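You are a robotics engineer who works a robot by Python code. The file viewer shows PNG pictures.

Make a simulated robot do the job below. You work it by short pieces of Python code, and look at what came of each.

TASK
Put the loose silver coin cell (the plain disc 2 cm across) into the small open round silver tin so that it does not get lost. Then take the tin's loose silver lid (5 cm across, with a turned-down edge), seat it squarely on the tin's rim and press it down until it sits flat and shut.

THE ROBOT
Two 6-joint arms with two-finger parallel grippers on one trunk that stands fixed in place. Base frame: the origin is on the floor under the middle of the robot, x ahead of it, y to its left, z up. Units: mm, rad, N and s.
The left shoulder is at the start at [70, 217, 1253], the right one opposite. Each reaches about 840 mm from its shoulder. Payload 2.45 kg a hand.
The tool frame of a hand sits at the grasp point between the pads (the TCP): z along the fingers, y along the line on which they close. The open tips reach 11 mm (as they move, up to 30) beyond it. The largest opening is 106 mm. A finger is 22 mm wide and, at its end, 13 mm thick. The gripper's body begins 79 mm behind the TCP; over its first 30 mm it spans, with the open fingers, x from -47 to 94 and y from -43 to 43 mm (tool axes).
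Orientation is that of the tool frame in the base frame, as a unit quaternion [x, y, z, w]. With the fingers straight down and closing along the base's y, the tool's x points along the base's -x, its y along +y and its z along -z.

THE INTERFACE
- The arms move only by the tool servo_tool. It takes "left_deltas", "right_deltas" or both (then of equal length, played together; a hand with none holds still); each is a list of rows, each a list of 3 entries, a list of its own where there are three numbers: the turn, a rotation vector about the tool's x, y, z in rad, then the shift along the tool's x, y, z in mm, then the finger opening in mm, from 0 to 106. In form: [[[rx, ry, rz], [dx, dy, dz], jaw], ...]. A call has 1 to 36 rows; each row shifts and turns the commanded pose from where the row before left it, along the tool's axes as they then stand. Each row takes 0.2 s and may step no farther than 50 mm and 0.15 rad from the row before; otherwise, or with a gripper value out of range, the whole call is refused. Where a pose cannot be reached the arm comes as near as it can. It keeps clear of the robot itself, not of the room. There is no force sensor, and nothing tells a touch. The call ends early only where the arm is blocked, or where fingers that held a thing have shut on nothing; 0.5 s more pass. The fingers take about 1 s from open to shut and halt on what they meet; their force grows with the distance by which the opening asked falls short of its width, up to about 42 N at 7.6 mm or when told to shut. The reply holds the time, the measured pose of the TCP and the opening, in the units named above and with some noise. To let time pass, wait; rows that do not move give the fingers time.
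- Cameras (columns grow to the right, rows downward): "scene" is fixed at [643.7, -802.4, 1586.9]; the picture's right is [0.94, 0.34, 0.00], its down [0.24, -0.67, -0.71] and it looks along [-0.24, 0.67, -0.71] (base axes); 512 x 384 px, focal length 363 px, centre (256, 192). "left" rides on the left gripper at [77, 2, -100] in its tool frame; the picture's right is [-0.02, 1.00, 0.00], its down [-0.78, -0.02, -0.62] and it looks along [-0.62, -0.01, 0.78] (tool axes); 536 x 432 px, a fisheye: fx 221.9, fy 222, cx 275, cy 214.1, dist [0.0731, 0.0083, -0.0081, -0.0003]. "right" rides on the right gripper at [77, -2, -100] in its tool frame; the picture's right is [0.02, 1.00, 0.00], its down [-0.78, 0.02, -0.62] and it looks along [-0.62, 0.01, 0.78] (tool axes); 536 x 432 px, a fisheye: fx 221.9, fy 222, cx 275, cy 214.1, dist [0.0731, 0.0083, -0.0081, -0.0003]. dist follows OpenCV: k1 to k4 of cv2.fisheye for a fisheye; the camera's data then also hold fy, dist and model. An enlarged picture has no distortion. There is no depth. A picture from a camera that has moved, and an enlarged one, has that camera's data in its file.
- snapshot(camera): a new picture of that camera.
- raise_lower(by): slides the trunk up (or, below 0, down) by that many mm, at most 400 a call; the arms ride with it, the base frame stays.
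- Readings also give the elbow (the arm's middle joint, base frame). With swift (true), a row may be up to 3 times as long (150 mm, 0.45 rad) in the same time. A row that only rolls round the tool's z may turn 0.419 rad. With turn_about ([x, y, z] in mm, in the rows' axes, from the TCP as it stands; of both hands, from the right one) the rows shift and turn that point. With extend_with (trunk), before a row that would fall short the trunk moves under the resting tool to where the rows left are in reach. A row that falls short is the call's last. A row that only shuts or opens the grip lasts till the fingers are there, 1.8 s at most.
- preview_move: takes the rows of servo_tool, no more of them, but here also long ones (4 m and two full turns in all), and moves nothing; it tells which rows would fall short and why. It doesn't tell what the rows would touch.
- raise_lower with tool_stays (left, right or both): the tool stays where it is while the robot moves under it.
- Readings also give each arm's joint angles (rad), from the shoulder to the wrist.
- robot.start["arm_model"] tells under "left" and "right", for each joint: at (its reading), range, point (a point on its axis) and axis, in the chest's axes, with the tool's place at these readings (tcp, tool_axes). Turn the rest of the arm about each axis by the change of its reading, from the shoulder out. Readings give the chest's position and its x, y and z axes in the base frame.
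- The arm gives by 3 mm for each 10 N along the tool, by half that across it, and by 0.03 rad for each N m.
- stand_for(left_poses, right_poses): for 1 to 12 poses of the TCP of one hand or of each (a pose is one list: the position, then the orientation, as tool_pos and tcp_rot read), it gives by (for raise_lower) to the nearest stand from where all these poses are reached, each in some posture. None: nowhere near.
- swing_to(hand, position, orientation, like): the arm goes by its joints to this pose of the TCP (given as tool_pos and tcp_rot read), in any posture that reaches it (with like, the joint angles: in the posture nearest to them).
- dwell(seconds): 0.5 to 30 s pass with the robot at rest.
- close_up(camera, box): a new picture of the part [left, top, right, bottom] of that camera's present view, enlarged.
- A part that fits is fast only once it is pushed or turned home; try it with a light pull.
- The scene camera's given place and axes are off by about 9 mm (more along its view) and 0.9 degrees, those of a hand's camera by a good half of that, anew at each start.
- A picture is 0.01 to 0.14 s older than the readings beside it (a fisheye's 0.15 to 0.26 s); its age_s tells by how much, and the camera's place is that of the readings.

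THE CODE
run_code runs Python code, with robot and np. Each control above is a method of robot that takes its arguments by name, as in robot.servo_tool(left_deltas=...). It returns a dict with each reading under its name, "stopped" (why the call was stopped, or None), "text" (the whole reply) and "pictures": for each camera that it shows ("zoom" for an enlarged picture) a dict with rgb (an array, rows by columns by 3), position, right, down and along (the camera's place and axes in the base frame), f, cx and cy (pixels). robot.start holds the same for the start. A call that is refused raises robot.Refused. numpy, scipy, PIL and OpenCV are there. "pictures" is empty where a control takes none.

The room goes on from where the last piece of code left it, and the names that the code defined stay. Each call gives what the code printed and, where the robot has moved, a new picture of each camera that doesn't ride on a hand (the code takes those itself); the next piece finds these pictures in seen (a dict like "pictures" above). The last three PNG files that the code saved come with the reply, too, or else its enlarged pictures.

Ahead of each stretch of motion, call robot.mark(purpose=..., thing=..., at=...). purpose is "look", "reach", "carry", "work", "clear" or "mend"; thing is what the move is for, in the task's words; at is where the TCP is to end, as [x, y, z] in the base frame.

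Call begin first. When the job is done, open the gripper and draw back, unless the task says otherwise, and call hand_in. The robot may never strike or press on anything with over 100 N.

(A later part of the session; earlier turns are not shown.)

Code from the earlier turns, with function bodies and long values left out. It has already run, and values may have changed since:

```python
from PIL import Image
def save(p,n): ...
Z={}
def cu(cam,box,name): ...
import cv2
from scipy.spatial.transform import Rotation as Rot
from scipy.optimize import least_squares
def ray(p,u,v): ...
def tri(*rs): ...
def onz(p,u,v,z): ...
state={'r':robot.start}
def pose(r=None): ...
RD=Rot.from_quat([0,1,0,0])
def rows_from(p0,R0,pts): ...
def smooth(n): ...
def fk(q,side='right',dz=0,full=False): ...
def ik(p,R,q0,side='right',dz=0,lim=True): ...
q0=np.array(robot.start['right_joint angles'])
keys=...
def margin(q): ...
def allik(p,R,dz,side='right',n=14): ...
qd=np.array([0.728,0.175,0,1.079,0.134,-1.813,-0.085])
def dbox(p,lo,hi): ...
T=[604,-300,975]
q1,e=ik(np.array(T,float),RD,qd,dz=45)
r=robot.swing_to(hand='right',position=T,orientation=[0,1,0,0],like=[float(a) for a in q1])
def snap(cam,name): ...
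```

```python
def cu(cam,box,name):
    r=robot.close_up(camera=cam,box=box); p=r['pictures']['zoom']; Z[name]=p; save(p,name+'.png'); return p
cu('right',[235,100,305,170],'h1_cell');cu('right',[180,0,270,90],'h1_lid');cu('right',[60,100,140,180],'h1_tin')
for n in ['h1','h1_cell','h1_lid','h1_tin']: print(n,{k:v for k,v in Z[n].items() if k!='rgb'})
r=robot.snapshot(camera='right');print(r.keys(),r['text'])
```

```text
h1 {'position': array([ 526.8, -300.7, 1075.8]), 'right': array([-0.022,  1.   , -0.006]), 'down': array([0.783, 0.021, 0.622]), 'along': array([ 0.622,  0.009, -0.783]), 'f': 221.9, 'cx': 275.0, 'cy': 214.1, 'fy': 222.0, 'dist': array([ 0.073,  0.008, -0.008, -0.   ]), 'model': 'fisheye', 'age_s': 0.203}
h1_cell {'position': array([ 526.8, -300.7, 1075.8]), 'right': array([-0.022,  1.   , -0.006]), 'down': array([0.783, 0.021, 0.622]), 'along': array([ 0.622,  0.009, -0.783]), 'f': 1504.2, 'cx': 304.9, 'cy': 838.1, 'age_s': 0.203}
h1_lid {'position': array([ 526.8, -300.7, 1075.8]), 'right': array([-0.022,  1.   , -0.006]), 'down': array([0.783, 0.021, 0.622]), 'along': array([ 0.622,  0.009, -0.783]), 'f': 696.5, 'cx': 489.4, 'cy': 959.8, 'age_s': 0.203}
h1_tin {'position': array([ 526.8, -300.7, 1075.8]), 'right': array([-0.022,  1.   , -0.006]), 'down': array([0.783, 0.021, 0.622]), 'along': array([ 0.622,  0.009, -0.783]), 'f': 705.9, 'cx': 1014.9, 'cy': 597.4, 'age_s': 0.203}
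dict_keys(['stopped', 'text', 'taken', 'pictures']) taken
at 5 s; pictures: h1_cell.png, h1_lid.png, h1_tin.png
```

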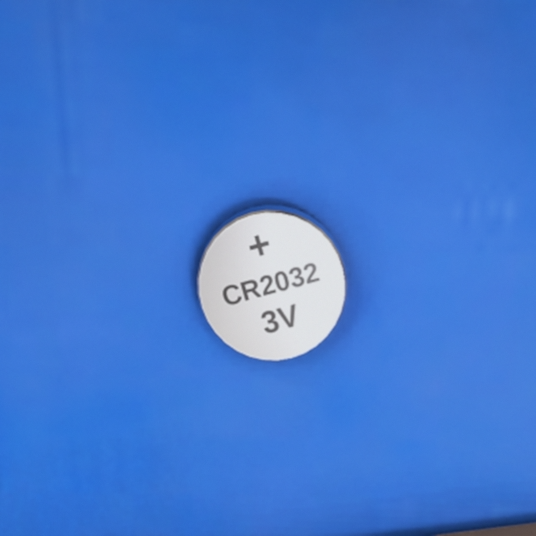

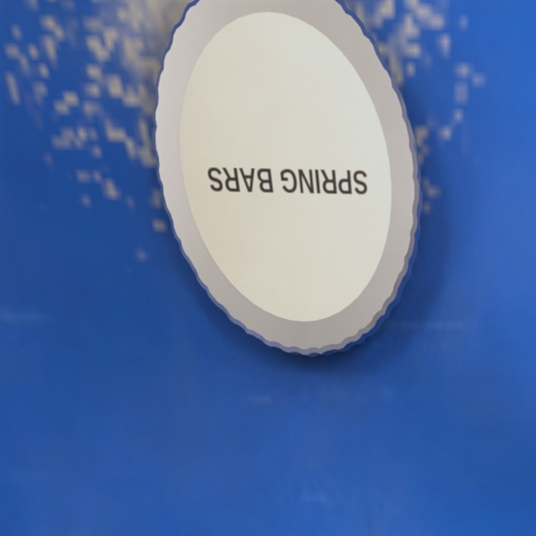

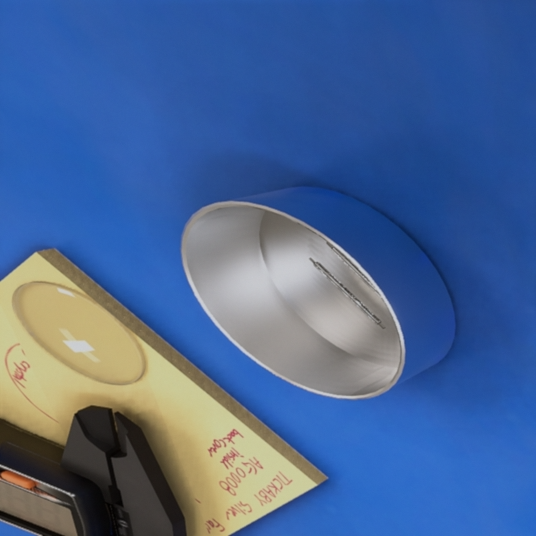

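```python
from scipy.ndimage import map_coordinates,gaussian_filter,gaussian_filter1d
def axes(p):
    M=np.array([p['right'],p['down'],p['along']],float).T
    U,_,Vt=np.linalg.svd(M);return U@Vt
def proj(p,X,dr=np.zeros(3),dt=np.zeros(3)):
    M=axes(p);o=np.array(p['position'])+M@dt;M=M@Rot.from_rotvec(dr).as_matrix()
    c=(np.atleast_2d(X)-o)@M
    return np.c_[p['f']*c[:,0]/c[:,2]+p['cx'],p['f']*c[:,1]/c[:,2]+p['cy']]
def back(p,uv,z,dr=np.zeros(3),dt=np.zeros(3)):
    M=axes(p);o=np.array(p['position'])+M@dt;M=M@Rot.from_rotvec(dr).as_matrix()
    uv=np.atleast_2d(uv);d=np.c_[(uv[:,0]-p['cx'])/p['f'],(uv[:,1]-p['cy'])/p['f'],np.ones(len(uv))]@M.T
    return o+d*((z-o[2])/d[:,2])[:,None]
def edges(p,init,w=5,chan=0,sign=-1,n=120,ang=None):
    # init: list of approx points on ellipse ; returns pixel coords (pixel centre = +0.5)
    (cx,cy),(a,b),th=cv2.fitEllipse(np.array(init,np.float32));th=np.radians(th)
    im=p['rgb'].astype(float)
    im=im[...,chan] if isinstance(chan,int) else im@np.array(chan)
    im=gaussian_filter(im,0.7)
    for it in range(2):
        t=np.linspace(0,2*np.pi,n,endpoint=False);Rm=np.array([[np.cos(th),-np.sin(th)],[np.sin(th),np.cos(th)]])
        P=np.c_[a/2*np.cos(t),b/2*np.sin(t)]@Rm.T+[cx,cy];N=np.c_[b*np.cos(t),a*np.sin(t)]@Rm.T;N/=np.linalg.norm(N,axis=1)[:,None]
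        s=np.arange(-w,w+.01,.1);out=[]
        for Pi,Ni in zip(P,N):
            if ang is not None:
                aa=np.degrees(np.arctan2(Pi[1]-cy,Pi[0]-cx))%360
                if not any(lo<=aa<=hi for lo,hi in ang): continue
            q=Pi+s[:,None]*Ni
            if q.min()<1 or q[:,0].max()>im.shape[1]-2 or q[:,1].max()>im.shape[0]-2: continue
            v=map_coordinates(im,[q[:,1],q[:,0]],order=1);g=sign*np.gradient(gaussian_filter1d(v,5,mode='nearest'))
            k=g.argmax()
            if 2<k<len(s)-3: out.append(q[k])
        out=np.array(out)
        if it==0 and ang is None:
            (cx,cy),(a,b),th=cv2.fitEllipse(out.astype(np.float32));th=np.radians(th);w=min(w,3)
        else: break
    return out+0.5
def ell(cx,cy,a,b): return [(cx+a*np.cos(t),cy+b*np.sin(t)) for t in np.linspace(0,6,8)]
E={}
E['cell','h1_cell']=edges(Z['h1_cell'],ell(272,286,73,75))
E['cell','r_cell']=edges(Z['r_cell'],ell(258.5,264.5,27.5,22),w=3)
E['cell','s_cell']=edges(Z['s_cell'],ell(257,189,34,29))
E['tin','h1_tin']=edges(Z['h1_tin'],[(181,245),(232,201),(300,222),(380,292),(405,355),(355,399),(280,376),(210,315)])
E['tin','r_tin']=edges(Z['r_tin'],[(207,255),(225,223),(262,212),(310,227),(341,270),(325,304),(287,318),(235,302)])
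E['tin','s_tin']=edges(Z['s_tin'],[(160,195),(185,132),(250,105),(320,132),(353,205),(325,268),(262,293),(190,263)])
E['lid','s_lid']=edges(Z['s_lid'],ell(242,178,84,73))
E['lid','r_lid']=edges(Z['r_lid'],ell(263,289,76,68))
E['lab','h1_lid']=edges(Z['h1_lid'],[(180,130),(205,42),(265,12),(340,50),(391,195),(370,285),(305,321),(225,270)],chan=[1,1,-1.5])
def show(name,pts_list,out):
    im=cv2.resize(Z[name]['rgb'],None,fx=2,fy=2,interpolation=cv2.INTER_CUBIC)
    for pts,c in zip(pts_list,[(255,0,0),(0,255,0),(255,255,0),(255,0,255)]):
        for u,v in pts: cv2.circle(im,(int(round(u*2-.5)),int(round(v*2-.5))),1,c,-1)
    Image.fromarray(im).save(out)
def fitc(P):
    f=lambda x:np.hypot(P[:,0]-x[0],P[:,1]-x[1])-x[2]
    s=least_squares(f,[*P[:,:2].mean(0),10],loss='soft_l1',f_scale=.1);return s.x,np.median(np.abs(s.fun))
H={'cell':861,'tin':883.5,'lid':865.5,'lab':865.5}
for (o,n),e in E.items():
    print(o,n,len(e),fitc(back(Z[n],e,H[o])))
show('h1_cell',[E['cell','h1_cell']],'a.png');show('h1_tin',[E['tin','h1_tin']],'b.png')
```

```text
cell h1_cell 120 (array([ 598.315, -305.095,   10.378]), np.float64(0.01994804874023437))
cell r_cell 120 (array([ 605.868, -300.313,   10.255]), np.float64(0.07641836548544845))
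cell s_cell 120 (array([ 605.655, -300.225,    9.999]), np.float64(0.05884437073312565))
tin h1_tin 120 (array([ 587.186, -489.957,   25.092]), np.float64(0.05681090833454583))
tin r_tin 120 (array([ 592.925, -481.9  ,   24.585]), np.float64(0.041839112757790176))
tin s_tin 120 (array([ 592.844, -480.682,   24.029]), np.float64(0.06294712975733852))
lid s_lid 120 (array([ 503.334, -335.553,   25.104]), np.float64(0.270448984327297))
lid r_lid 120 (array([ 502.172, -338.224,   25.198]), np.float64(0.08712479458709943))
lab h1_lid 120 (array([ 491.619, -344.029,   21.205]), np.float64(0.011622107709193585))
at 5 s; pictures: a.png, b.png
```

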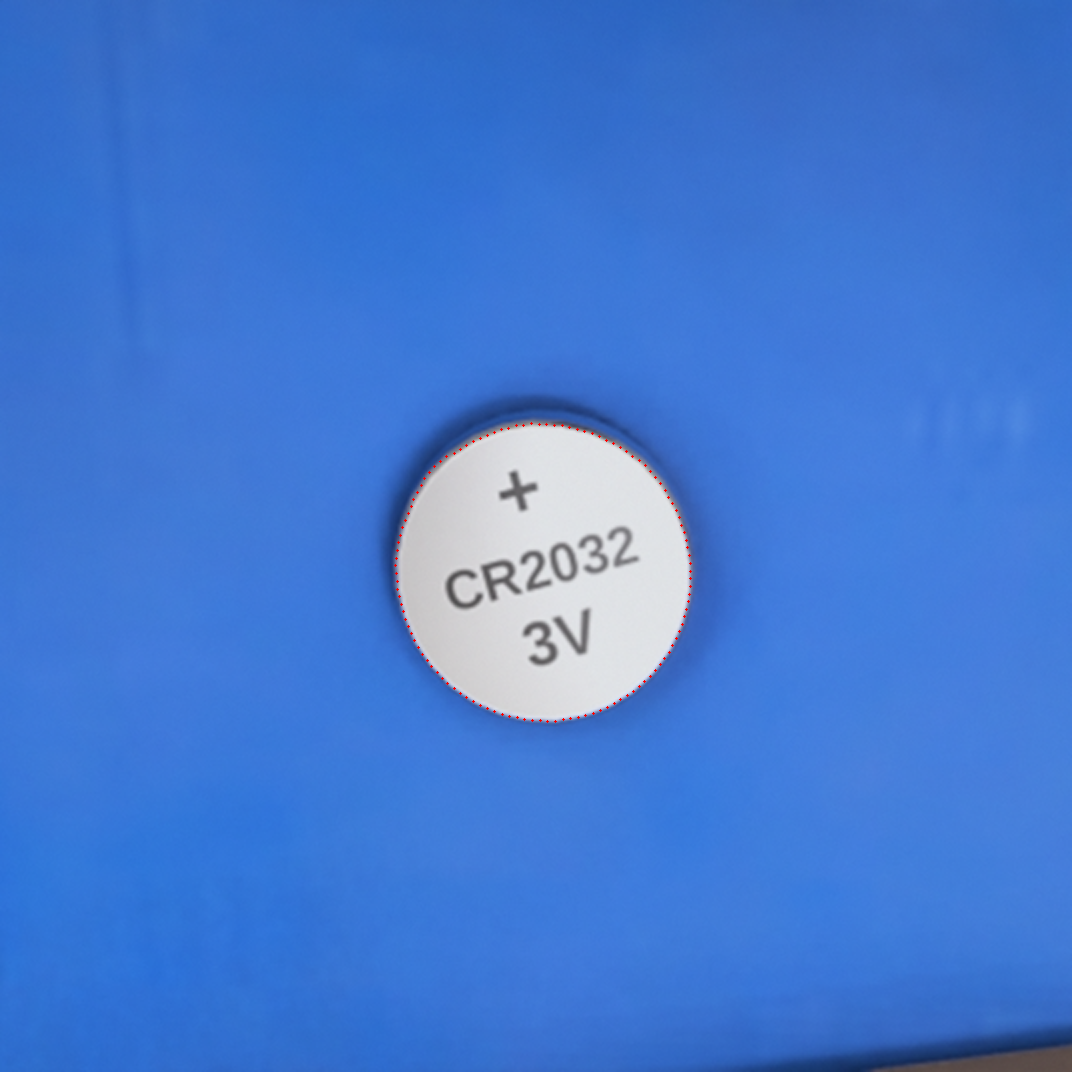

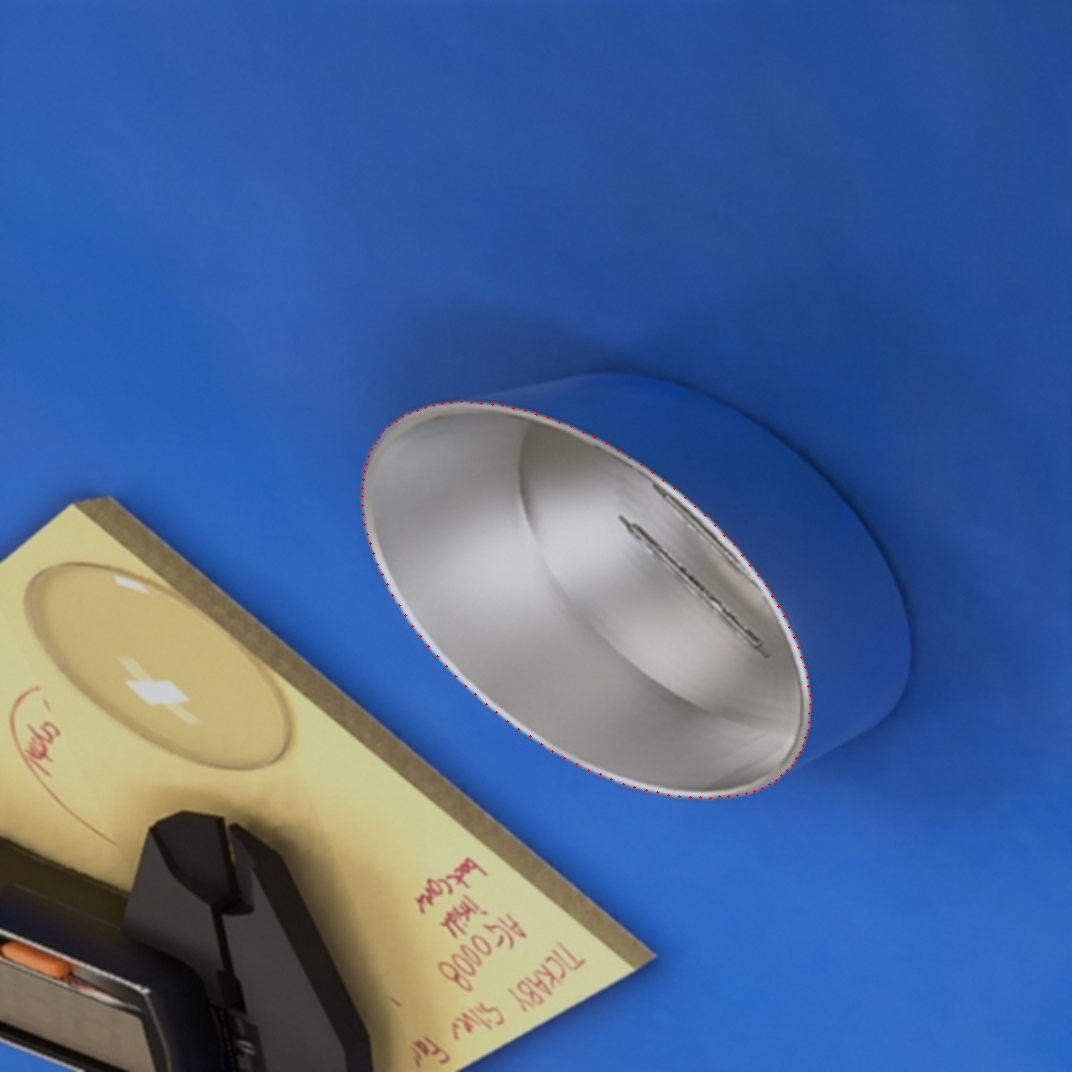

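```python
cu('right',[130,175,205,250],'f_l1');cu('right',[342,178,417,253],'f_r1');cu('scene',[284,215,348,275],'s_f1')
for n in ['f_l1','f_r1','s_f1']: show(n,[],n+'.png')
```

```text
at 5 s; pictures: f_l1.png, f_r1.png, s_f1.png
```

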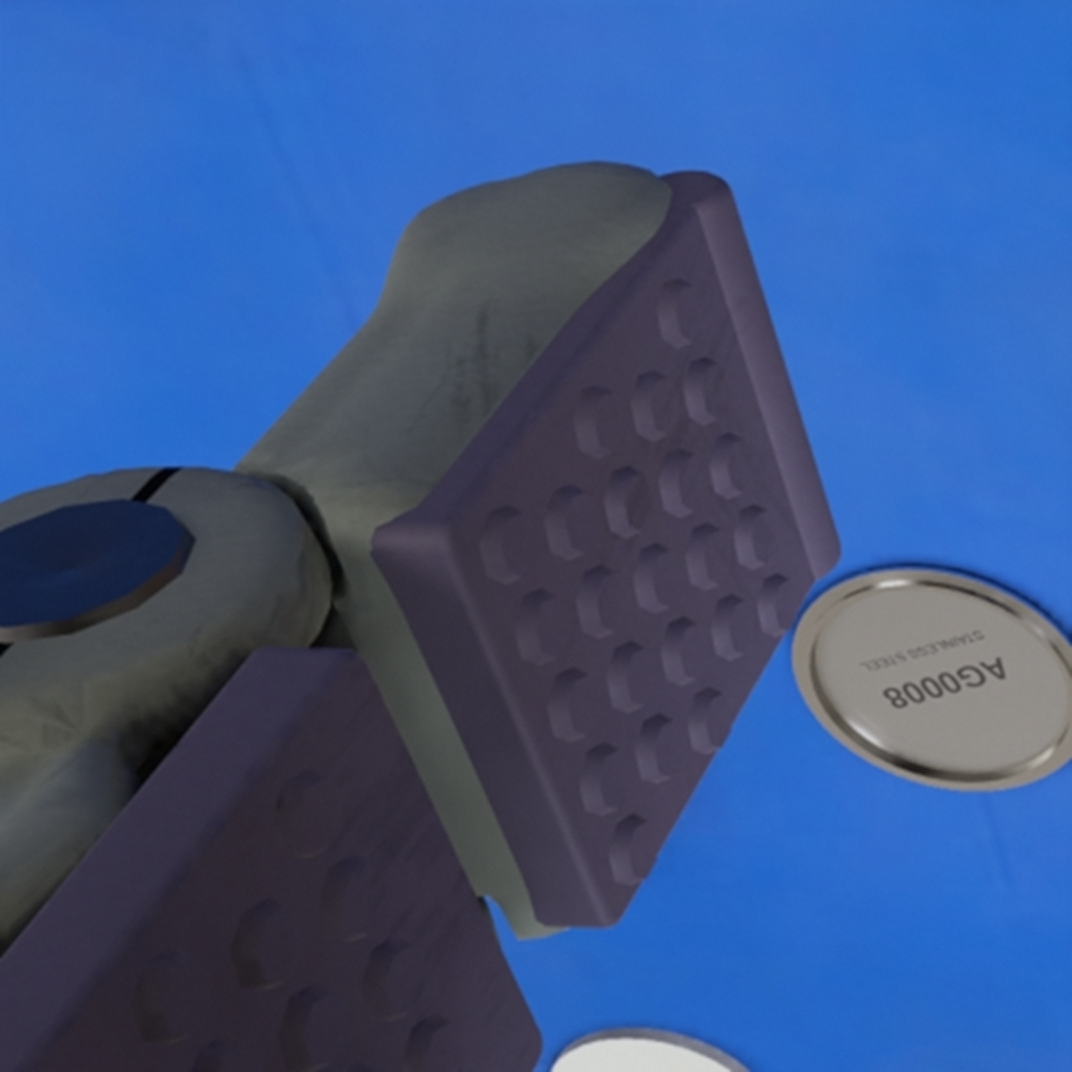

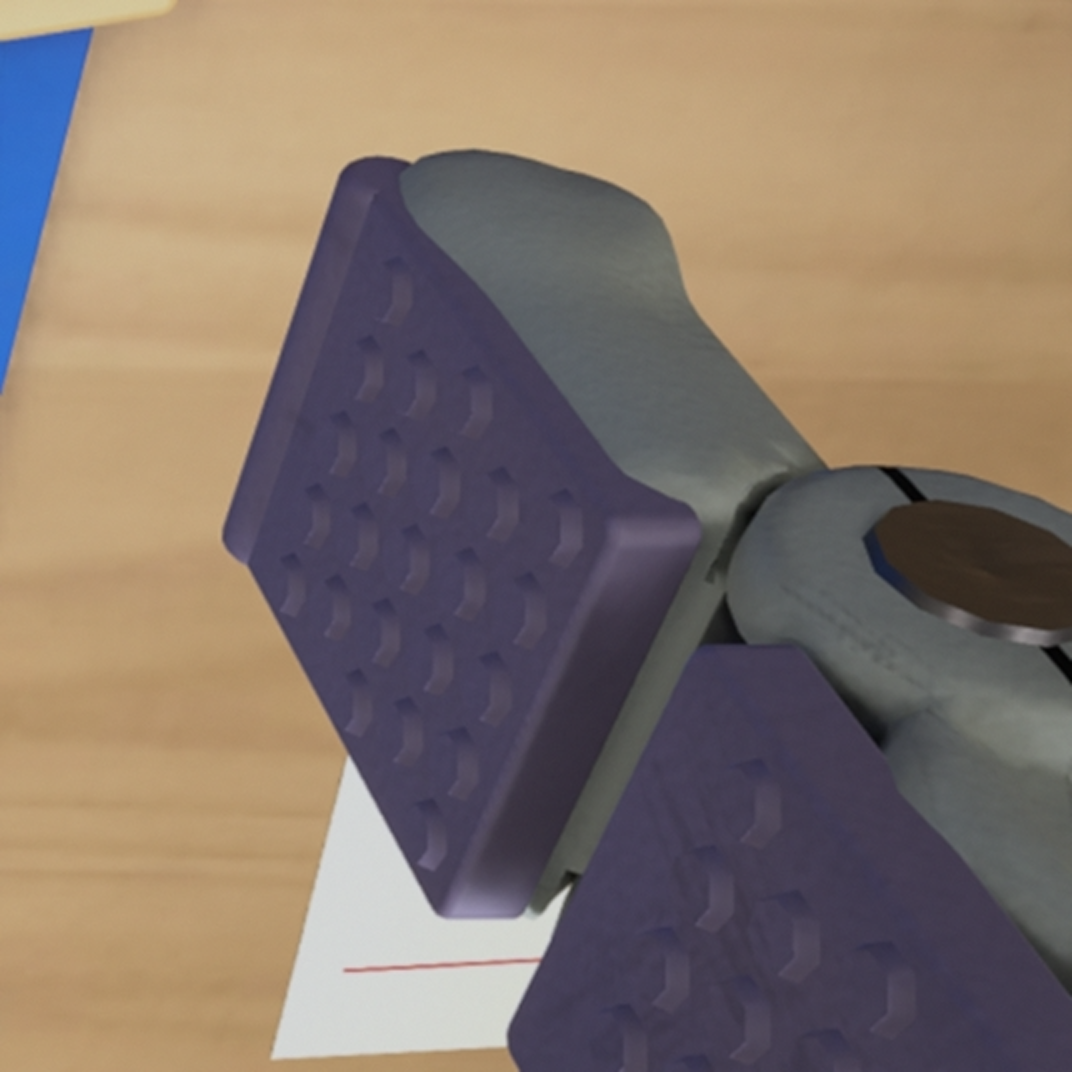

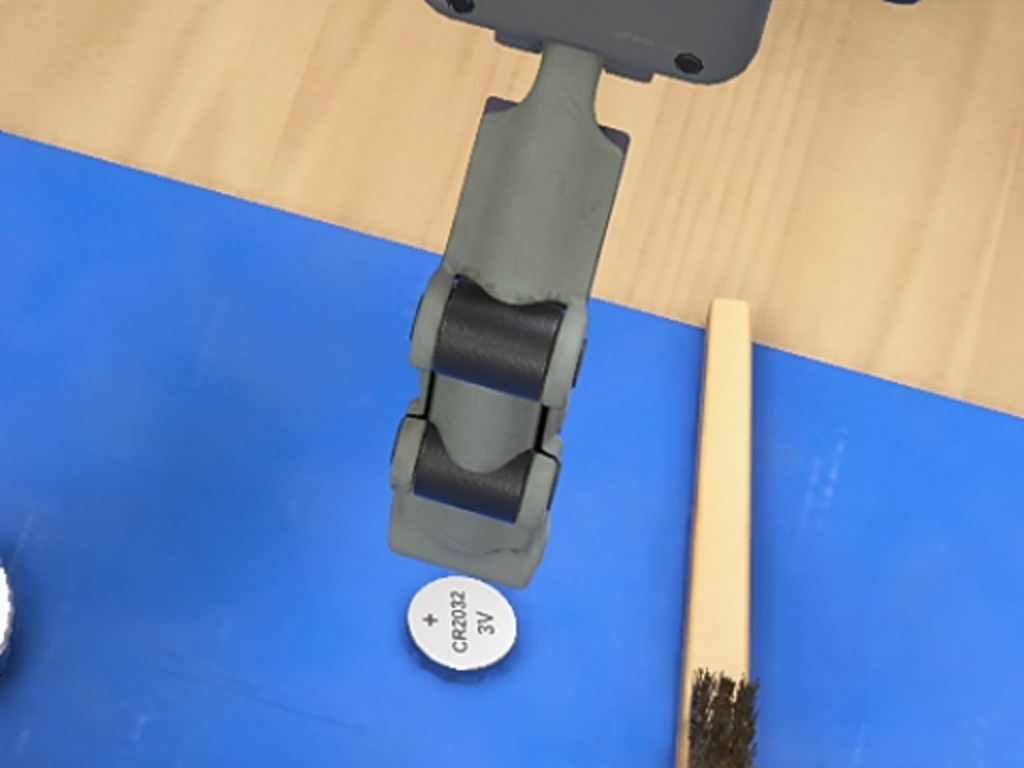

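```python
DL=[[(678,315),(703,392),(728,467),(753,538),(777,606)],[(653,405),(679,483),(705,556),(731,627)],[(597,422),(626,501),(654,577),(681,650),(708,720)],[(567,522),(598,602),(628,677),(656,748)],[(503,545),(538,627),(570,705),(602,779),(631,850)]]
DR=[[(394,290),(367,370),(341,446),(315,517),(290,587)],[(418,385),(390,461),(362,536),(335,607)],[(474,402),(443,483),(412,560),(384,632),(356,705)],[(500,503),(467,583),(435,659),(405,733)],[(562,527),(526,610),(493,689),(460,764),(428,834)]]
# nominal camera in the tool
for rr,n in [(robot.start,'r_cell'),(state['r'],'h1')]:
    p,R=pose(rr);print(R.inv().apply(Z[n]['position']-p),'\n',R.inv().as_matrix()@axes(Z[n]))
Ms=[pose(rr)[1].inv().as_matrix()@axes(Z[n]) for rr,n in [(robot.start,'r_cell'),(state['r'],'h1')]]
MC=Rot.from_matrix(Ms).mean().as_matrix()
TC=np.mean([pose(rr)[1].inv().apply(Z[n]['position']-pose(rr)[0]) for rr,n in [(robot.start,'r_cell'),(state['r'],'h1')]],0)
def toolcam(p): 
    q=dict(p);q['position']=TC;q['right'],q['down'],q['along']=MC.T;return q
def fing_res(dr,dt,g):
    px,z1,dz,tilt,dy=g[:5];res=[]
    for D,n,sg in [(DL,'f_l1',-1),(DR,'f_r1',1)]:
        X=[];U=[]
        for k,row in enumerate(D):
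            for i,uv in enumerate(row):
                zz=z1-[0,g[5],2*dz,g[6],4*dz][k]
                X.append([((len(row)-1)/2-i)*px,sg*(53+dy+tilt*(zz-z1)),zz]);U.append(np.array(uv)/2+.25)
        res.append((proj(toolcam(Z[n]),np.array(X),dr,dt)-np.array(U)).ravel())
    return np.concatenate(res)
f=lambda x:np.r_[fing_res(x[:3],x[3:6],x[6:]),x[3:6]/30,x[10]/.3]
s=least_squares(f,[0,0,0,0,0,0,4,5,4,0,0,4,12]);print(s.x[:3]*57.3,s.x[3:],np.std(s.fun),'cam in tool',TC+MC@s.x[3:6])
print(np.sqrt(np.diag(np.linalg.inv(s.jac.T@s.jac)))*np.std(s.fun))
xf=s.x
```

```text
[  76.097   -1.352 -101.2  ] 
 [[ 0.023 -0.784 -0.62 ]
 [ 1.     0.018  0.015]
 [-0.001 -0.62   0.784]]
[ 77.201  -0.545 -99.799] 
 [[ 0.02  -0.783 -0.622]
 [ 1.     0.018  0.009]
 [ 0.004 -0.622  0.783]]
[ 0.039 -0.536  0.523] [ 1.429  5.026  3.985  4.18  -5.737  4.124 -0.031  0.001  4.061 12.363] 0.40882943194073174 cam in tool [  70.267    0.618 -100.495]
[ 0.002  0.001  0.     0.141  7.619  9.614  0.012 12.267  0.013  0.002
  0.123  0.026  0.043]
at 5 s; pictures: none, as the robot has not moved
```

```python
TC=np.array([77,-2,-100.])
MC=np.array([[0.0212,1,0.0],[-0.783,0.0166,-0.6215],[-0.6215,0.013,0.7833]]).T;U,_,Vt=np.linalg.svd(MC);MC=U@Vt
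POS={}  # pose id -> (p,R) mean of readings and of picture data
def addpose(k,rr,names):
    ps=[pose(rr)[0]];Rs=[pose(rr)[1]]
    for n in names[:1]:
        R=Rot.from_matrix(axes(Z[n])@MC.T);Rs.append(R);ps.append(Z[n]['position']-R.apply(TC))
    print(k,ps,[(R*RD.inv()).as_rotvec()*1000 for R in Rs])
    POS[k]=(np.mean(ps,0),Rot.concatenate(Rs).mean())
    for n in names: VIEW[n]=k
VIEW={}
addpose('p0',robot.start,['r_cell','r_lid','r_tin','f_l0','f_r0']);addpose('p1',state['r'],['h1_cell','h1_lid','h1_tin','f_l1','f_r1'])
def handcam(n,dr,dt,pn=np.zeros(6)):
    p,R=POS[VIEW[n]];R=Rot.from_rotvec(pn[3:])*R;p=p+pn[:3]
    q=dict(Z[n]);M=R.as_matrix()@MC@Rot.from_rotvec(dr).as_matrix();q['position']=p+R.apply(TC+MC@dt);q['right'],q['down'],q['along']=M.T;return q
def scenecam(n,dr,dt):
    q=dict(Z[n]);M0=axes(q);M=M0@Rot.from_rotvec(dr).as_matrix();q['position']=q['position']+M0@dt;q['right'],q['down'],q['along']=M.T;return q
class P:
    def __init__(s,d): s.k={};x=[];[ (s.k.__setitem__(k,slice(len(x),len(x)+len(v))),x.extend(v)) for k,v in d.items()];s.x=np.array(x,float)
    def un(s,x): return {k:x[v] for k,v in s.k.items()}
def camof(n,v):
    return handcam(n,v['dr'],v['dt'],v[VIEW[n]]) if n in VIEW else scenecam(n,v['sr'],v['st'])
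def bundle(extra=None,init={}):
    d={'dr':xf[:3],'dt':[0,0,0],'sr':[0,0,0],'st':[0,0,0],'g':xf[6:],'cell':[600,-303,866,10],'tin':[590,-483,888,24],'lid':[497,-340,870,25],'lab':[20.5]}
    for k in POS:d[k]=[0]*6
    d.update(init)
    PP=P(d)
    def f(x):
        v=PP.un(x);res=[fing_res(v['dr'],v['dt'],v['g'])/1.0,v['dr']/.008,v['dt']/4,v['sr']/.012,v['st']/8,[v['g'][4]/.5]]
        for k in POS: res+=[v[k][:3]/.5,v[k][3:]/.0015]
        for (o,n),e in E.items():
            c=v[o] if o!='lab' else np.r_[v['lid'][:3],v['lab']]
            cam=camof(n,v);B=back(cam,e[::3],c[2]);sc=np.linalg.norm(cam['position']-c[:3])/cam['f']
            res.append((np.hypot(B[:,0]-c[0],B[:,1]-c[1])-c[3])/(sc*(3 if o=='lid' else 1.5)))
        if extra: res+=extra(v)
        return np.concatenate(res)
    s=least_squares(f,PP.x,x_scale='jac');v=PP.un(s.x);sd=PP.un(np.sqrt(np.diag(np.linalg.pinv(s.jac.T@s.jac,rcond=1e-14))))
    for k in v: print(k,v[k]*(1000 if k in('dr','sr') else 1),'+-',sd[k]*(1000 if k in('dr','sr') else 1))
    print('cam in tool',TC+MC@v['dt'],'cost',s.cost,len(s.fun))
    return v
V=bundle()
```

```text
p0 [array([ 351.4, -361.1, 1190. ]), array([ 352.112, -360.217, 1191.057])] [array([ 0.,  0., -2.]), array([0.811, 1.882, 0.023])]
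p1 [array([ 604. , -300.2,  976. ]), array([ 603.849, -299.234,  975.828])] [array([-2.,  0.,  2.]), array([-5.856, -0.5  ,  0.673])]
dr [ 3.682 -7.273  7.89 ] +- [2.07  1.697 0.239]
dt [2.061 4.36  5.483] +- [0.233 2.335 2.893]
sr [-5.73  -6.818 -1.441] +- [4.97  3.007 3.828]
st [ 0.911 -8.715  0.338] +- [2.976 4.613 3.177]
g [ 4.184 -3.257  4.145 -0.029  0.133  4.083 12.427] +- [0.041 3.761 0.042 0.003 0.492 0.069 0.132]
cell [ 600.658 -304.103  871.143    9.831] +- [0.971 0.513 3.898 0.045]
tin [ 588.825 -480.611  890.223   23.908] +- [0.966 0.636 3.794 0.078]
lid [ 499.573 -339.718  876.347   24.591] +- [0.87  0.475 3.821 0.12 ]
lab [19.978] +- [0.095]
p0 [-0.182  0.306 -0.124 -0.     0.001  0.001] +- [0.481 0.452 0.477 0.001 0.001 0.001]
p1 [ 0.187 -0.331  0.101  0.001 -0.    -0.001] +- [0.481 0.452 0.477 0.001 0.001 0.001]
cam in tool [ 70.222   0.205 -98.415] cost 28.886797967596802 477
at 5 s; pictures: none, as the robot has not moved
```

```python
def tcam(n,V_=None):
    v=V_ or V;q=dict(Z[n]);M=MC@Rot.from_rotvec(v['dr']).as_matrix();q['position']=TC+MC@v['dt'];q['right'],q['down'],q['along']=M.T;return q
def ony(cam,u,v,y):
    o,d=ray(cam,u,v);return o+d*(y-o[1])/d[1]
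def onx(cam,u,v,x):
    o,d=ray(cam,u,v);return o+d*(x-o[0])/d[0]
for n,y,L in [('f_l1',-53,[(735,200),(838,540),(697,208),(818,578),(445,525),(615,922)]),('f_r1',53,[(338,180),(224,525),(376,192),(247,562),(612,520),(440,912)])]:
    for u,v in L: print(n,u,v,ony(tcam(n),u/2+.25,v/2+.25,y))
print(onx(tcam('f_l1'),690/2,171/2,11),onx(tcam('f_l1'),595/2,162/2,11),onx(tcam('f_l1'),420/2,212/2,11))
print(onx(tcam('f_r1'),380/2,156/2,11),onx(tcam('f_r1'),470/2,150/2,11),onx(tcam('f_r1'),655/2,210/2,11))
```

```text
f_l1 735 200 [  9.559 -53.      4.456]
f_l1 838 540 [-10.102 -53.      4.182]
f_l1 697 208 [ 11.193 -53.      0.956]
f_l1 818 578 [-10.12  -53.      1.116]
f_l1 445 525 [ 12.111 -53.    -23.497]
f_l1 615 922 [ -8.875 -53.    -23.55 ]
f_r1 338 180 [ 9.45  53.     4.416]
f_r1 224 525 [-10.852  53.      4.547]
f_r1 376 192 [10.997 53.     0.793]
f_r1 247 562 [-10.505  53.      1.153]
f_r1 612 520 [ 11.468  53.    -23.297]
f_r1 440 912 [ -9.379  53.    -23.417]
[ 11.    -54.747   4.612] [ 11.    -59.386   5.352] [ 11.    -65.332   0.749]
[11.    54.303  3.994] [11.    58.636  4.612] [11.    64.842 -0.478]
at 5 s; pictures: none, as the robot has not moved
```

```python
CMD={'p':np.array([604,-300,975.]),'R':RD,'j':106}
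def play(pts,**kw):
    rows=rows_from(CMD['p'],CMD['R'],pts)
    r=robot.servo_tool(right_deltas=rows,**kw);state['r']=r
    CMD['p']=np.array(pts[-1][0],float);CMD['R']=pts[-1][1];CMD['j']=pts[-1][2]
    print('stopped',r['stopped'],'t',r['time_s'],'cmd',CMD['p'],'pos',r['right_tool_pos'],'rot',r['right_tcp_rot'],'open',r['right_opening'],'q',r['right_joint angles'],'chest',r['chest position'],list(r['pictures']))
    return r
def line(a,b,n,j0,j1=None,R=None):
    j1=j0 if j1 is None else j1
    a=np.array(a,float);b=np.array(b,float)
    return [(a+(b-a)*s,R or CMD['R'],j0+(j1-j0)*(i+1)/n) for i,s in enumerate(smooth(n))]
T=[600.7,-304.3,907]
pts=line(CMD['p'],T,6,106,30)
print(robot.preview_move(right_deltas=rows_from(CMD['p'],CMD['R'],pts))['text'])
robot.mark(purpose='reach',thing='coin cell',at=[600.7,-304.3,892])
r=play(pts)
snap('right','h2');cu('right',[215,125,330,240],'h2_cell');cu('scene',[280,230,344,278],'s_f2')
show('h2_cell',[],'h2_cell.png');show('s_f2',[],'s_f2.png')
```

```text
every row is in reach
stopped None t 6.8 cmd [ 600.7 -304.3  907. ] pos [598.9, -305.5, 906.7] rot [-0.001, 1.0, 0.0, 0.0] open 30.6 q [0.679, 0.19, 0.0, 1.091, 0.15, -1.773, -0.089] chest [3.2, 1.1, 1297.3] []
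at 7 s; pictures: scene, h2.png, h2_cell.png, s_f2.png
```

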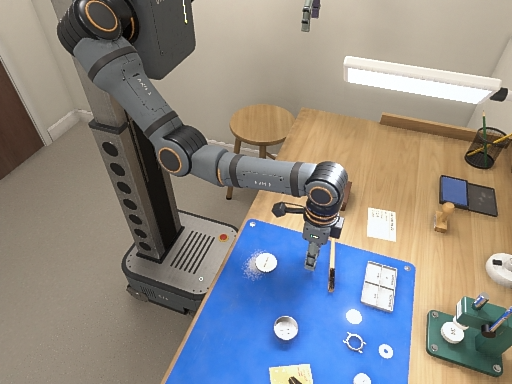

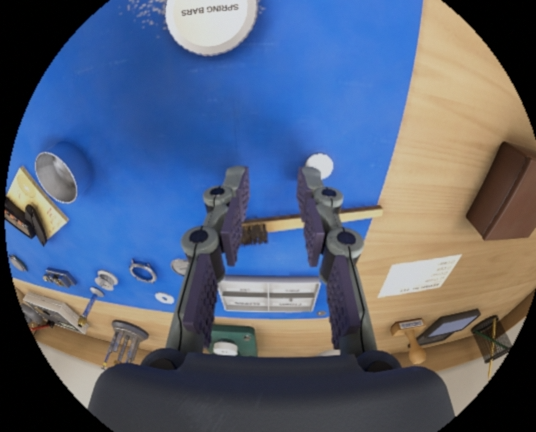

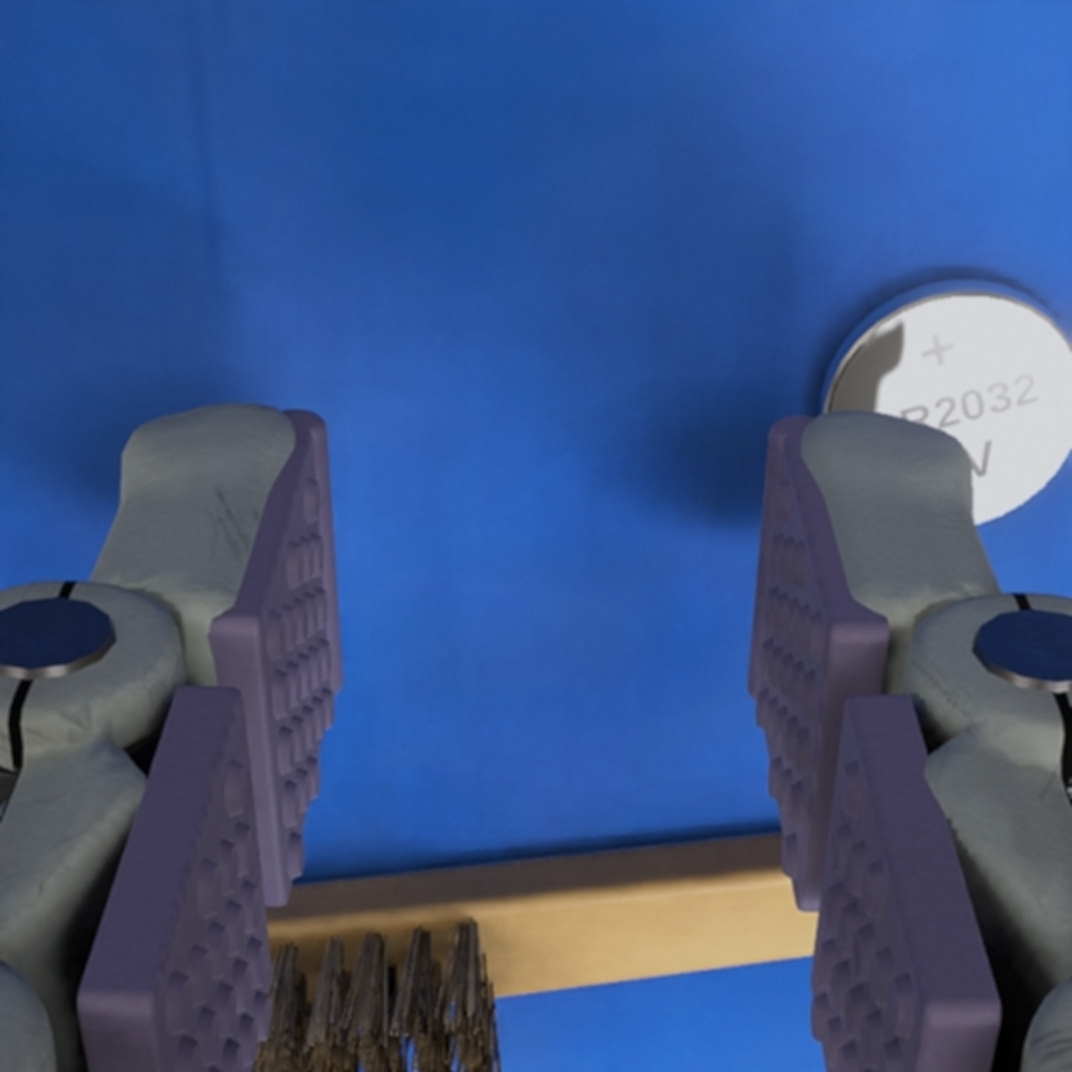

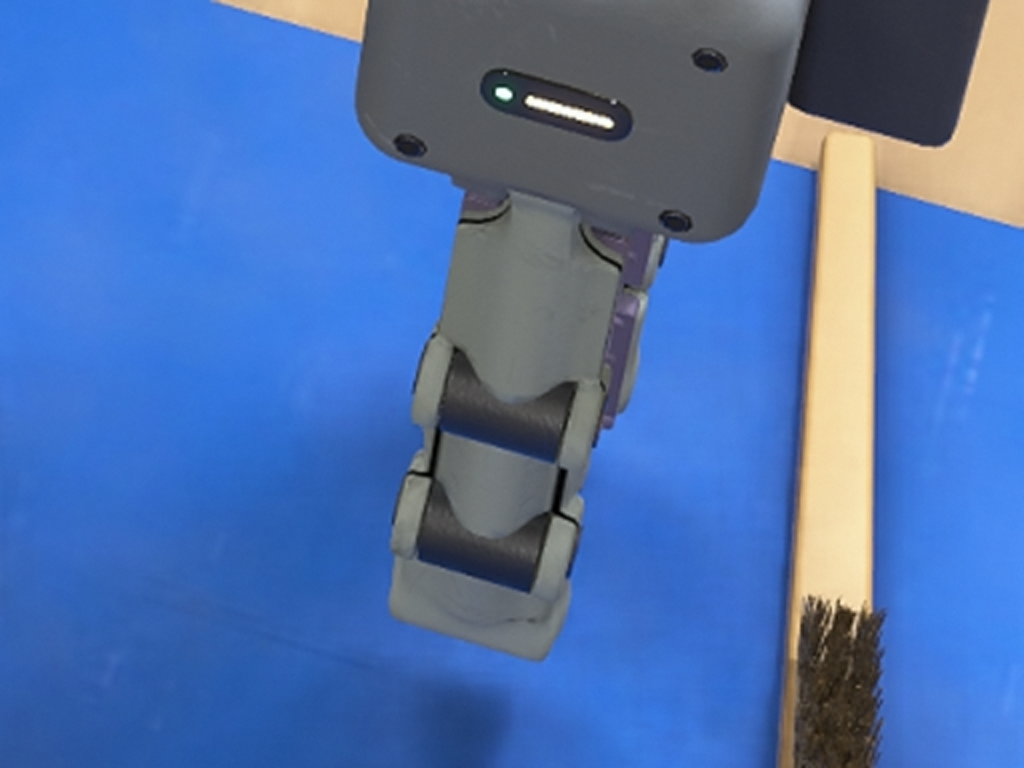

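```python
cu('right',[285,132,355,202],'h2_c');cu('right',[25,135,105,215],'h2_tin');cu('right',[160,0,270,70],'h2_lid')
addpose('p2',state['r'],['h2_cell','h2_c','h2_tin','h2_lid'])
```

```text
p2 [array([ 598.9, -305.5,  906.7]), array([ 599.633, -305.101,  908.678])] [array([0., 0., 2.]), array([-0.985, -2.331, -0.031])]
at 7 s; pictures: h2_c.png, h2_tin.png, h2_lid.png
```

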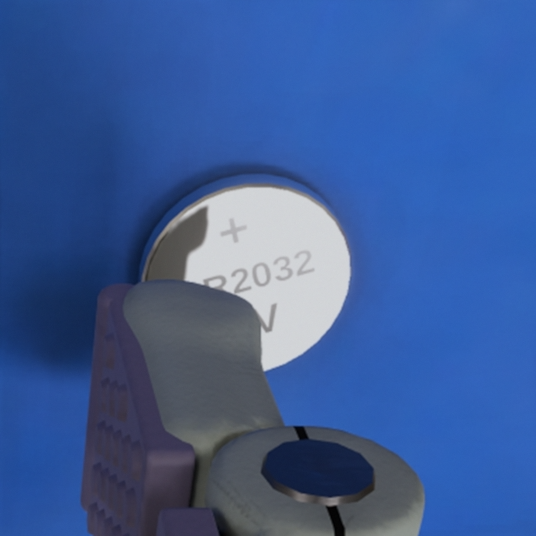

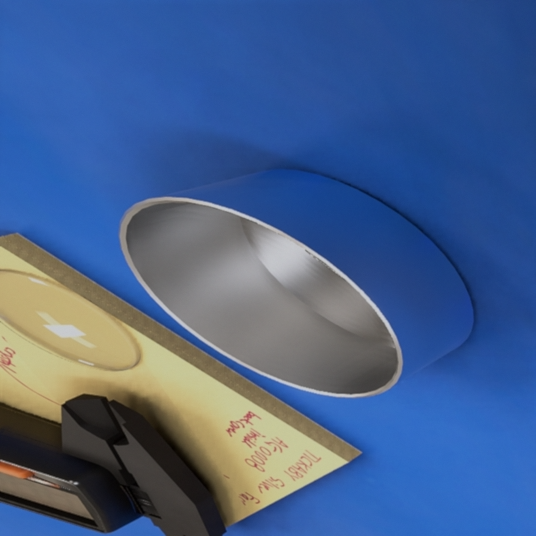

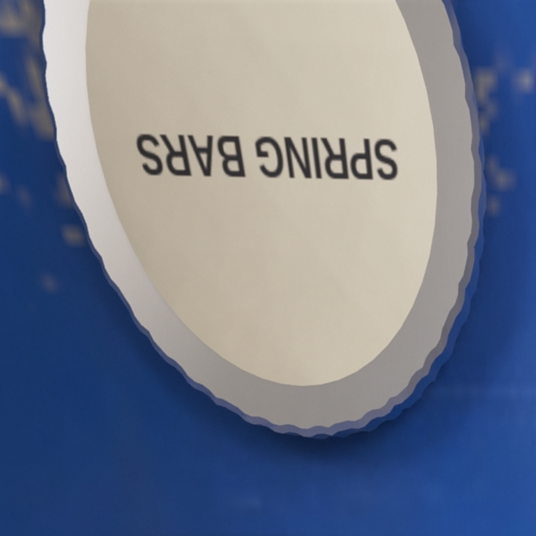

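```python
def circ(c,n=24):
    t=np.linspace(0,2*np.pi,n,endpoint=False);return np.c_[c[0]+c[3]*np.cos(t),c[1]+c[3]*np.sin(t),np.full(n,c[2])]
e2=edges(Z['h2_c'],[(146,275),(170,227),(207,196),(255,187),(310,200),(351,265),(335,320),(300,356),(268,370)],ang=[(0,70),(255,360)],w=6)
e2=edges(Z['h2_c'],np.r_[e2-.5,[[146,275]]*3],ang=[(0,70),(255,360)],w=4)
E['tin','h2_tin']=edges(Z['h2_tin'],[(120,230),(165,197),(240,212),(330,266),(402,360),(355,397),(270,378),(170,314)])
E['lab','h2_lid']=edges(Z['h2_lid'],[(85,50),(100,170),(150,280),(220,360),(300,385),(390,335),(437,190),(420,60)],chan=[1,1,-1.5],ang=[(0,110),(300,360)])
print('cell now',fitc(back(handcam('h2_c',V['dr'],V['dt']),e2,871.1)))
print('tin',fitc(back(handcam('h2_tin',V['dr'],V['dt']),E['tin','h2_tin'],890.2)))
print('lab',fitc(back(handcam('h2_lid',V['dr'],V['dt']),E['lab','h2_lid'],876.3)))
def ex(v):
    c=np.r_[v['c2'],v['cell'][2:]];cam=camof('h2_c',v);B=back(cam,e2[::2],c[2])
    return [(np.hypot(B[:,0]-c[0],B[:,1]-c[1])-c[3])/.15]
V=bundle(ex,{'c2':[598,-275]})
cam=tcam('h2_cell')
for y,L in [(-15.3,[(326,425),(342,685),(258,620),(288,903)]),(15.3,[(770,430),(749,690),(833,627),(796,907)])]:
    for u,v in L: print(u,v,ony(cam,u/2+.25,v/2+.25,y))
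for (u,v,x) in [(300,410,11),(230,404,11),(795,417,11),(850,412,11),(342,690,-10.5),(749,695,-10.5),(258,618,11.8),(833,625,11.8),(288,905,-9.1),(796,909,-9.1)]: print(u,v,onx(cam,u/2+.25,v/2+.25,x))
show('h2_c',[e2],'a.png')
```

```text
cell now (array([ 594.794, -274.768,    9.612]), np.float64(0.01241043519254248))
tin (array([ 587.894, -476.663,   23.461]), np.float64(0.044605043970708635))
lab (array([ 500.173, -338.934,   19.609]), np.float64(0.01109523921233091))
dr [ 4.851 -6.941  7.902] +- [1.821 1.522 0.239]
dt [2.016 4.263 5.759] +- [0.209 2.332 2.89 ]
sr [-5.789 -8.386 -0.334] +- [4.845 2.847 3.725]
st [ 2.355 -8.101 -1.773] +- [2.903 4.55  3.054]
g [ 4.182 -2.878  4.151 -0.028  0.145  4.09  12.446] +- [0.041 3.758 0.042 0.003 0.492 0.069 0.131]
cell [ 601.055 -303.846  868.843    9.866] +- [0.829 0.372 3.82  0.042]
tin [ 589.248 -481.032  887.996   24.004] +- [0.824 0.507 3.724 0.067]
lid [ 499.53  -339.686  874.37    24.678] +- [0.764 0.354 3.757 0.116]
lab [20.036] +- [0.085]
p0 [-0.391  0.255 -0.132 -0.     0.001  0.001] +- [0.474 0.446 0.475 0.001 0.001 0.001]
p1 [ 0.353 -0.186 -0.798  0.002 -0.001 -0.   ] +- [0.358 0.342 0.372 0.001 0.001 0.001]
p2 [ 0.035 -0.088  0.903 -0.001  0.    -0.001] +- [0.375 0.36  0.399 0.001 0.001 0.001]
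c2 [ 596.168 -274.318] +- [0.849 0.426]
cam in tool [ 70.125   0.162 -98.139] cost 34.57875027349751 569
326 425 [  9.642 -15.3    24.203]
342 685 [-10.958 -15.3    23.005]
258 620 [ 15.225 -15.3   -10.008]
288 903 [ -4.919 -15.3    -9.394]
770 430 [ 9.21  15.3   24.992]
749 690 [-11.978  15.3    24.36 ]
833 627 [14.881 15.3   -9.615]
796 907 [-6.197 15.3   -7.851]
300 410 [ 11.    -16.93   23.668]
230 404 [ 11.    -21.793  24.477]
795 417 [11.    16.724 23.362]
850 412 [11.    20.565 24.209]
342 690 [-10.5   -15.154  21.658]
749 695 [-10.5    14.977  21.492]
258 618 [ 11.8   -16.29   -4.298]
833 625 [11.8   16.168 -4.466]
288 905 [ -9.1   -16.14   -4.644]
796 909 [-9.1   15.857 -4.612]
at 7 s; pictures: a.png
```

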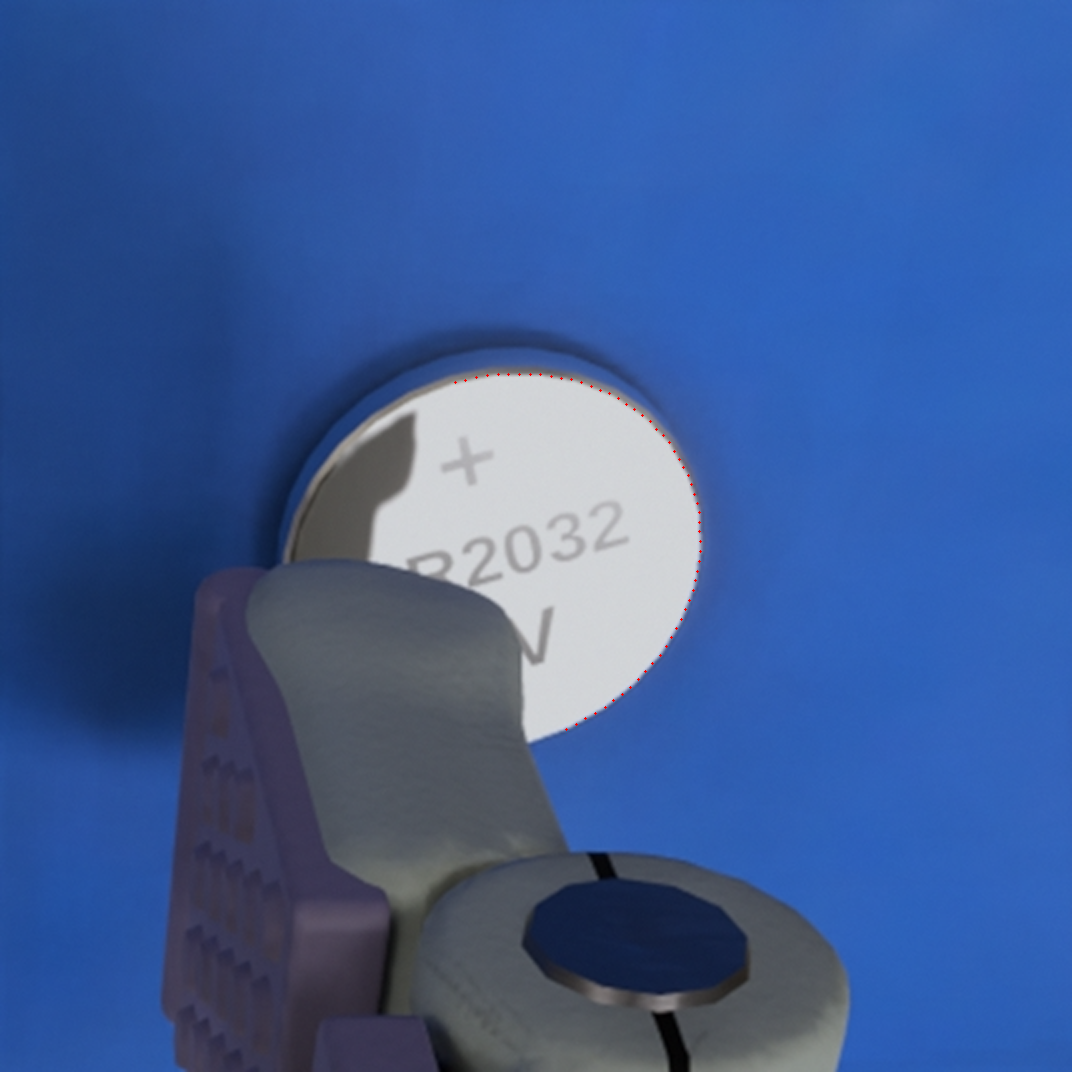

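```python
cu('right',[190,155,262,227],'f_l2');cu('right',[285,157,357,229],'f_r2')
def rect_x(n,x,yr,zr,ppm=16):
    cam=tcam(n);ys=np.arange(yr[0],yr[1],1/ppm);zs=np.arange(zr[1],zr[0],-1/ppm)
    Y,Zz=np.meshgrid(ys,zs);uv=proj(cam,np.c_[np.full(Y.size,x),Y.ravel(),Zz.ravel()])-.5
    return cv2.remap(Z[n]['rgb'],uv[:,0].reshape(Y.shape).astype(np.float32),uv[:,1].reshape(Y.shape).astype(np.float32),cv2.INTER_CUBIC)
x=13.5
A=[rect_x('f_l0',x,(-53-26,-53+4),(-30,8)),rect_x('f_r0',x,(53-4,53+26),(-30,8))[:,::-1],rect_x('f_l2',x,(-15.3-26,-15.3+4),(-30+18.7,8+18.7)),rect_x('f_r2',x,(15.3-4,15.3+26),(-30+18.7,8+18.7))[:,::-1]]
A=[a[:608,:480] for a in A]
im=np.vstack([np.hstack(A[:2]),np.hstack(A[2:])]);im=(255*(im/255.)**.6).astype(np.uint8)
Image.fromarray(im).save('a.png')
```

```text
at 7 s; pictures: f_l2.png, f_r2.png, a.png
```

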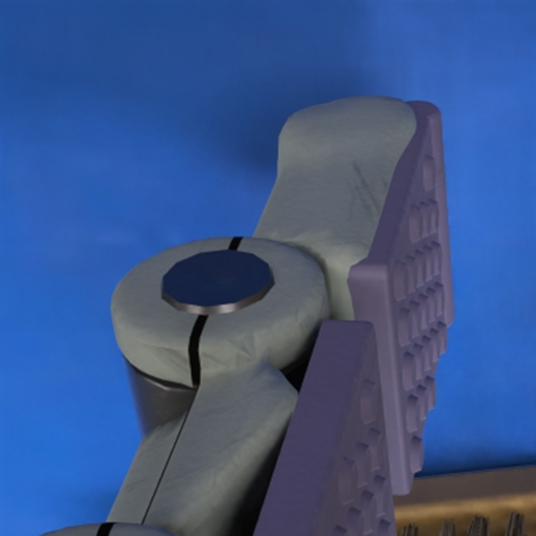

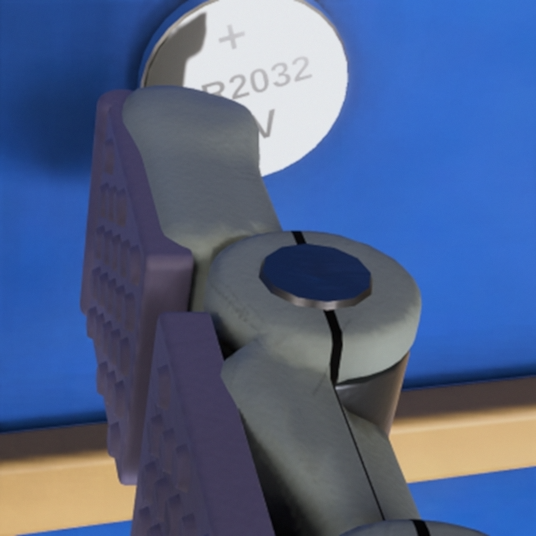

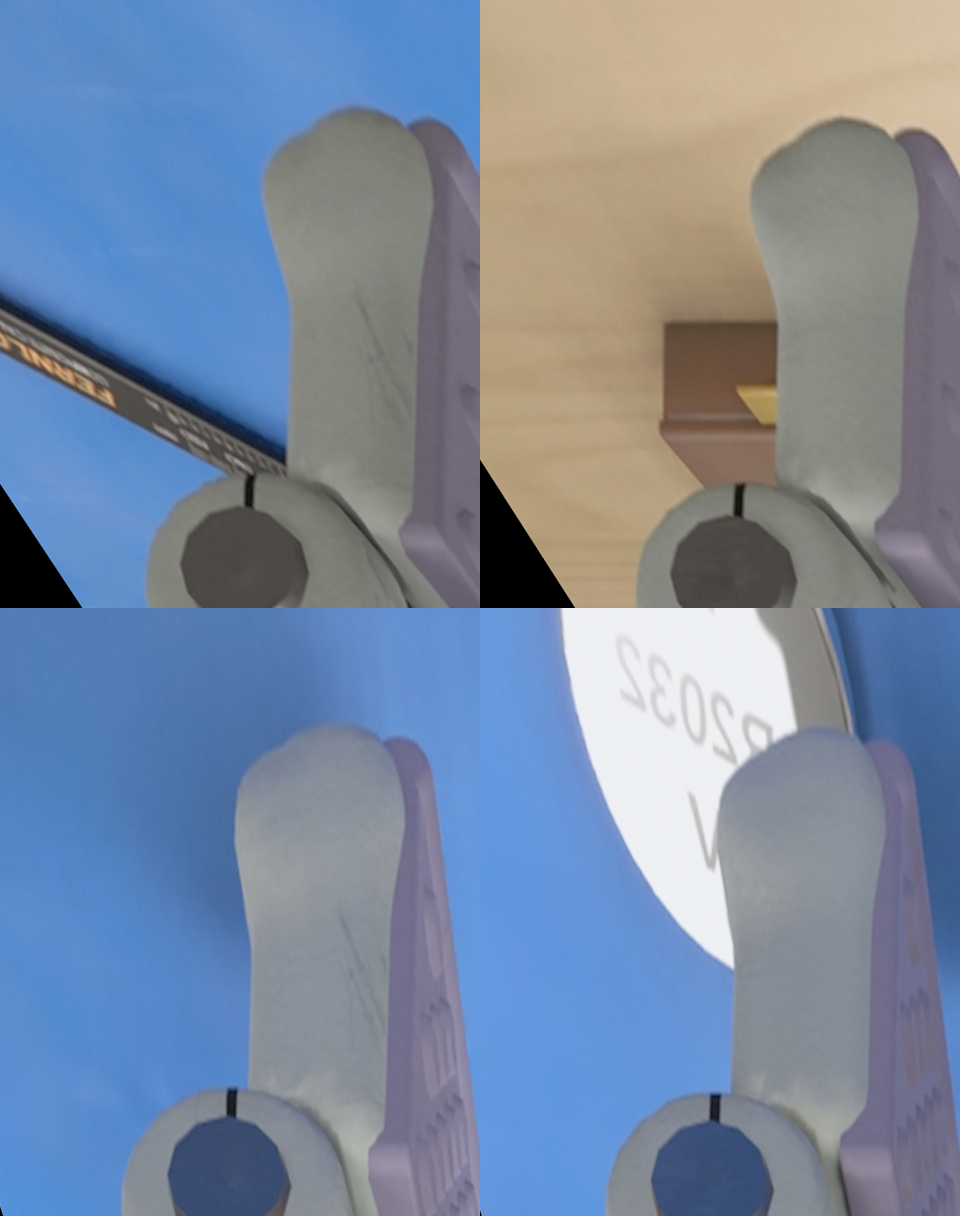

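```python
T=np.array([596.0,-274.0,891.0]);a=CMD['p'].copy()
sx=[.12,.4,.72,.93,1,1,1];sz=[0,.04,.15,.35,.62,.88,1]
pts=[(np.r_[a[:2]+(T-a)[:2]*u,a[2]+(T-a)[2]*w],RD,30) for u,w in zip(sx,sz)]
robot.mark(purpose='reach',thing='coin cell',at=list(T))
r=play(pts)
snap('right','h3');cu('right',[230,135,316,221],'h3_cell');cu('scene',[284,228,348,276],'s_f3')
addpose('p3',r,['h3_cell'])
show('h3_cell',[],'h3_cell.png');show('s_f3',[],'s_f3.png')
```

```text
stopped None t 8.5 cmd [ 596. -274.  891.] pos [595.3, -273.6, 893.7] rot [0.0, 1.0, 0.0, 0.002] open 30.6 q [0.642, 0.126, 0.0, 1.121, 0.103, -1.758, -0.056] chest [2.9, 0.4, 1297.3] []
p3 [array([ 595.3, -273.6,  893.7]), array([ 595.28 , -273.034,  896.373])] [array([ 0., -4.,  0.]), array([ 0.468, -4.815,  0.248])]
at 9 s; pictures: scene, h3.png, h3_cell.png, s_f3.png
```

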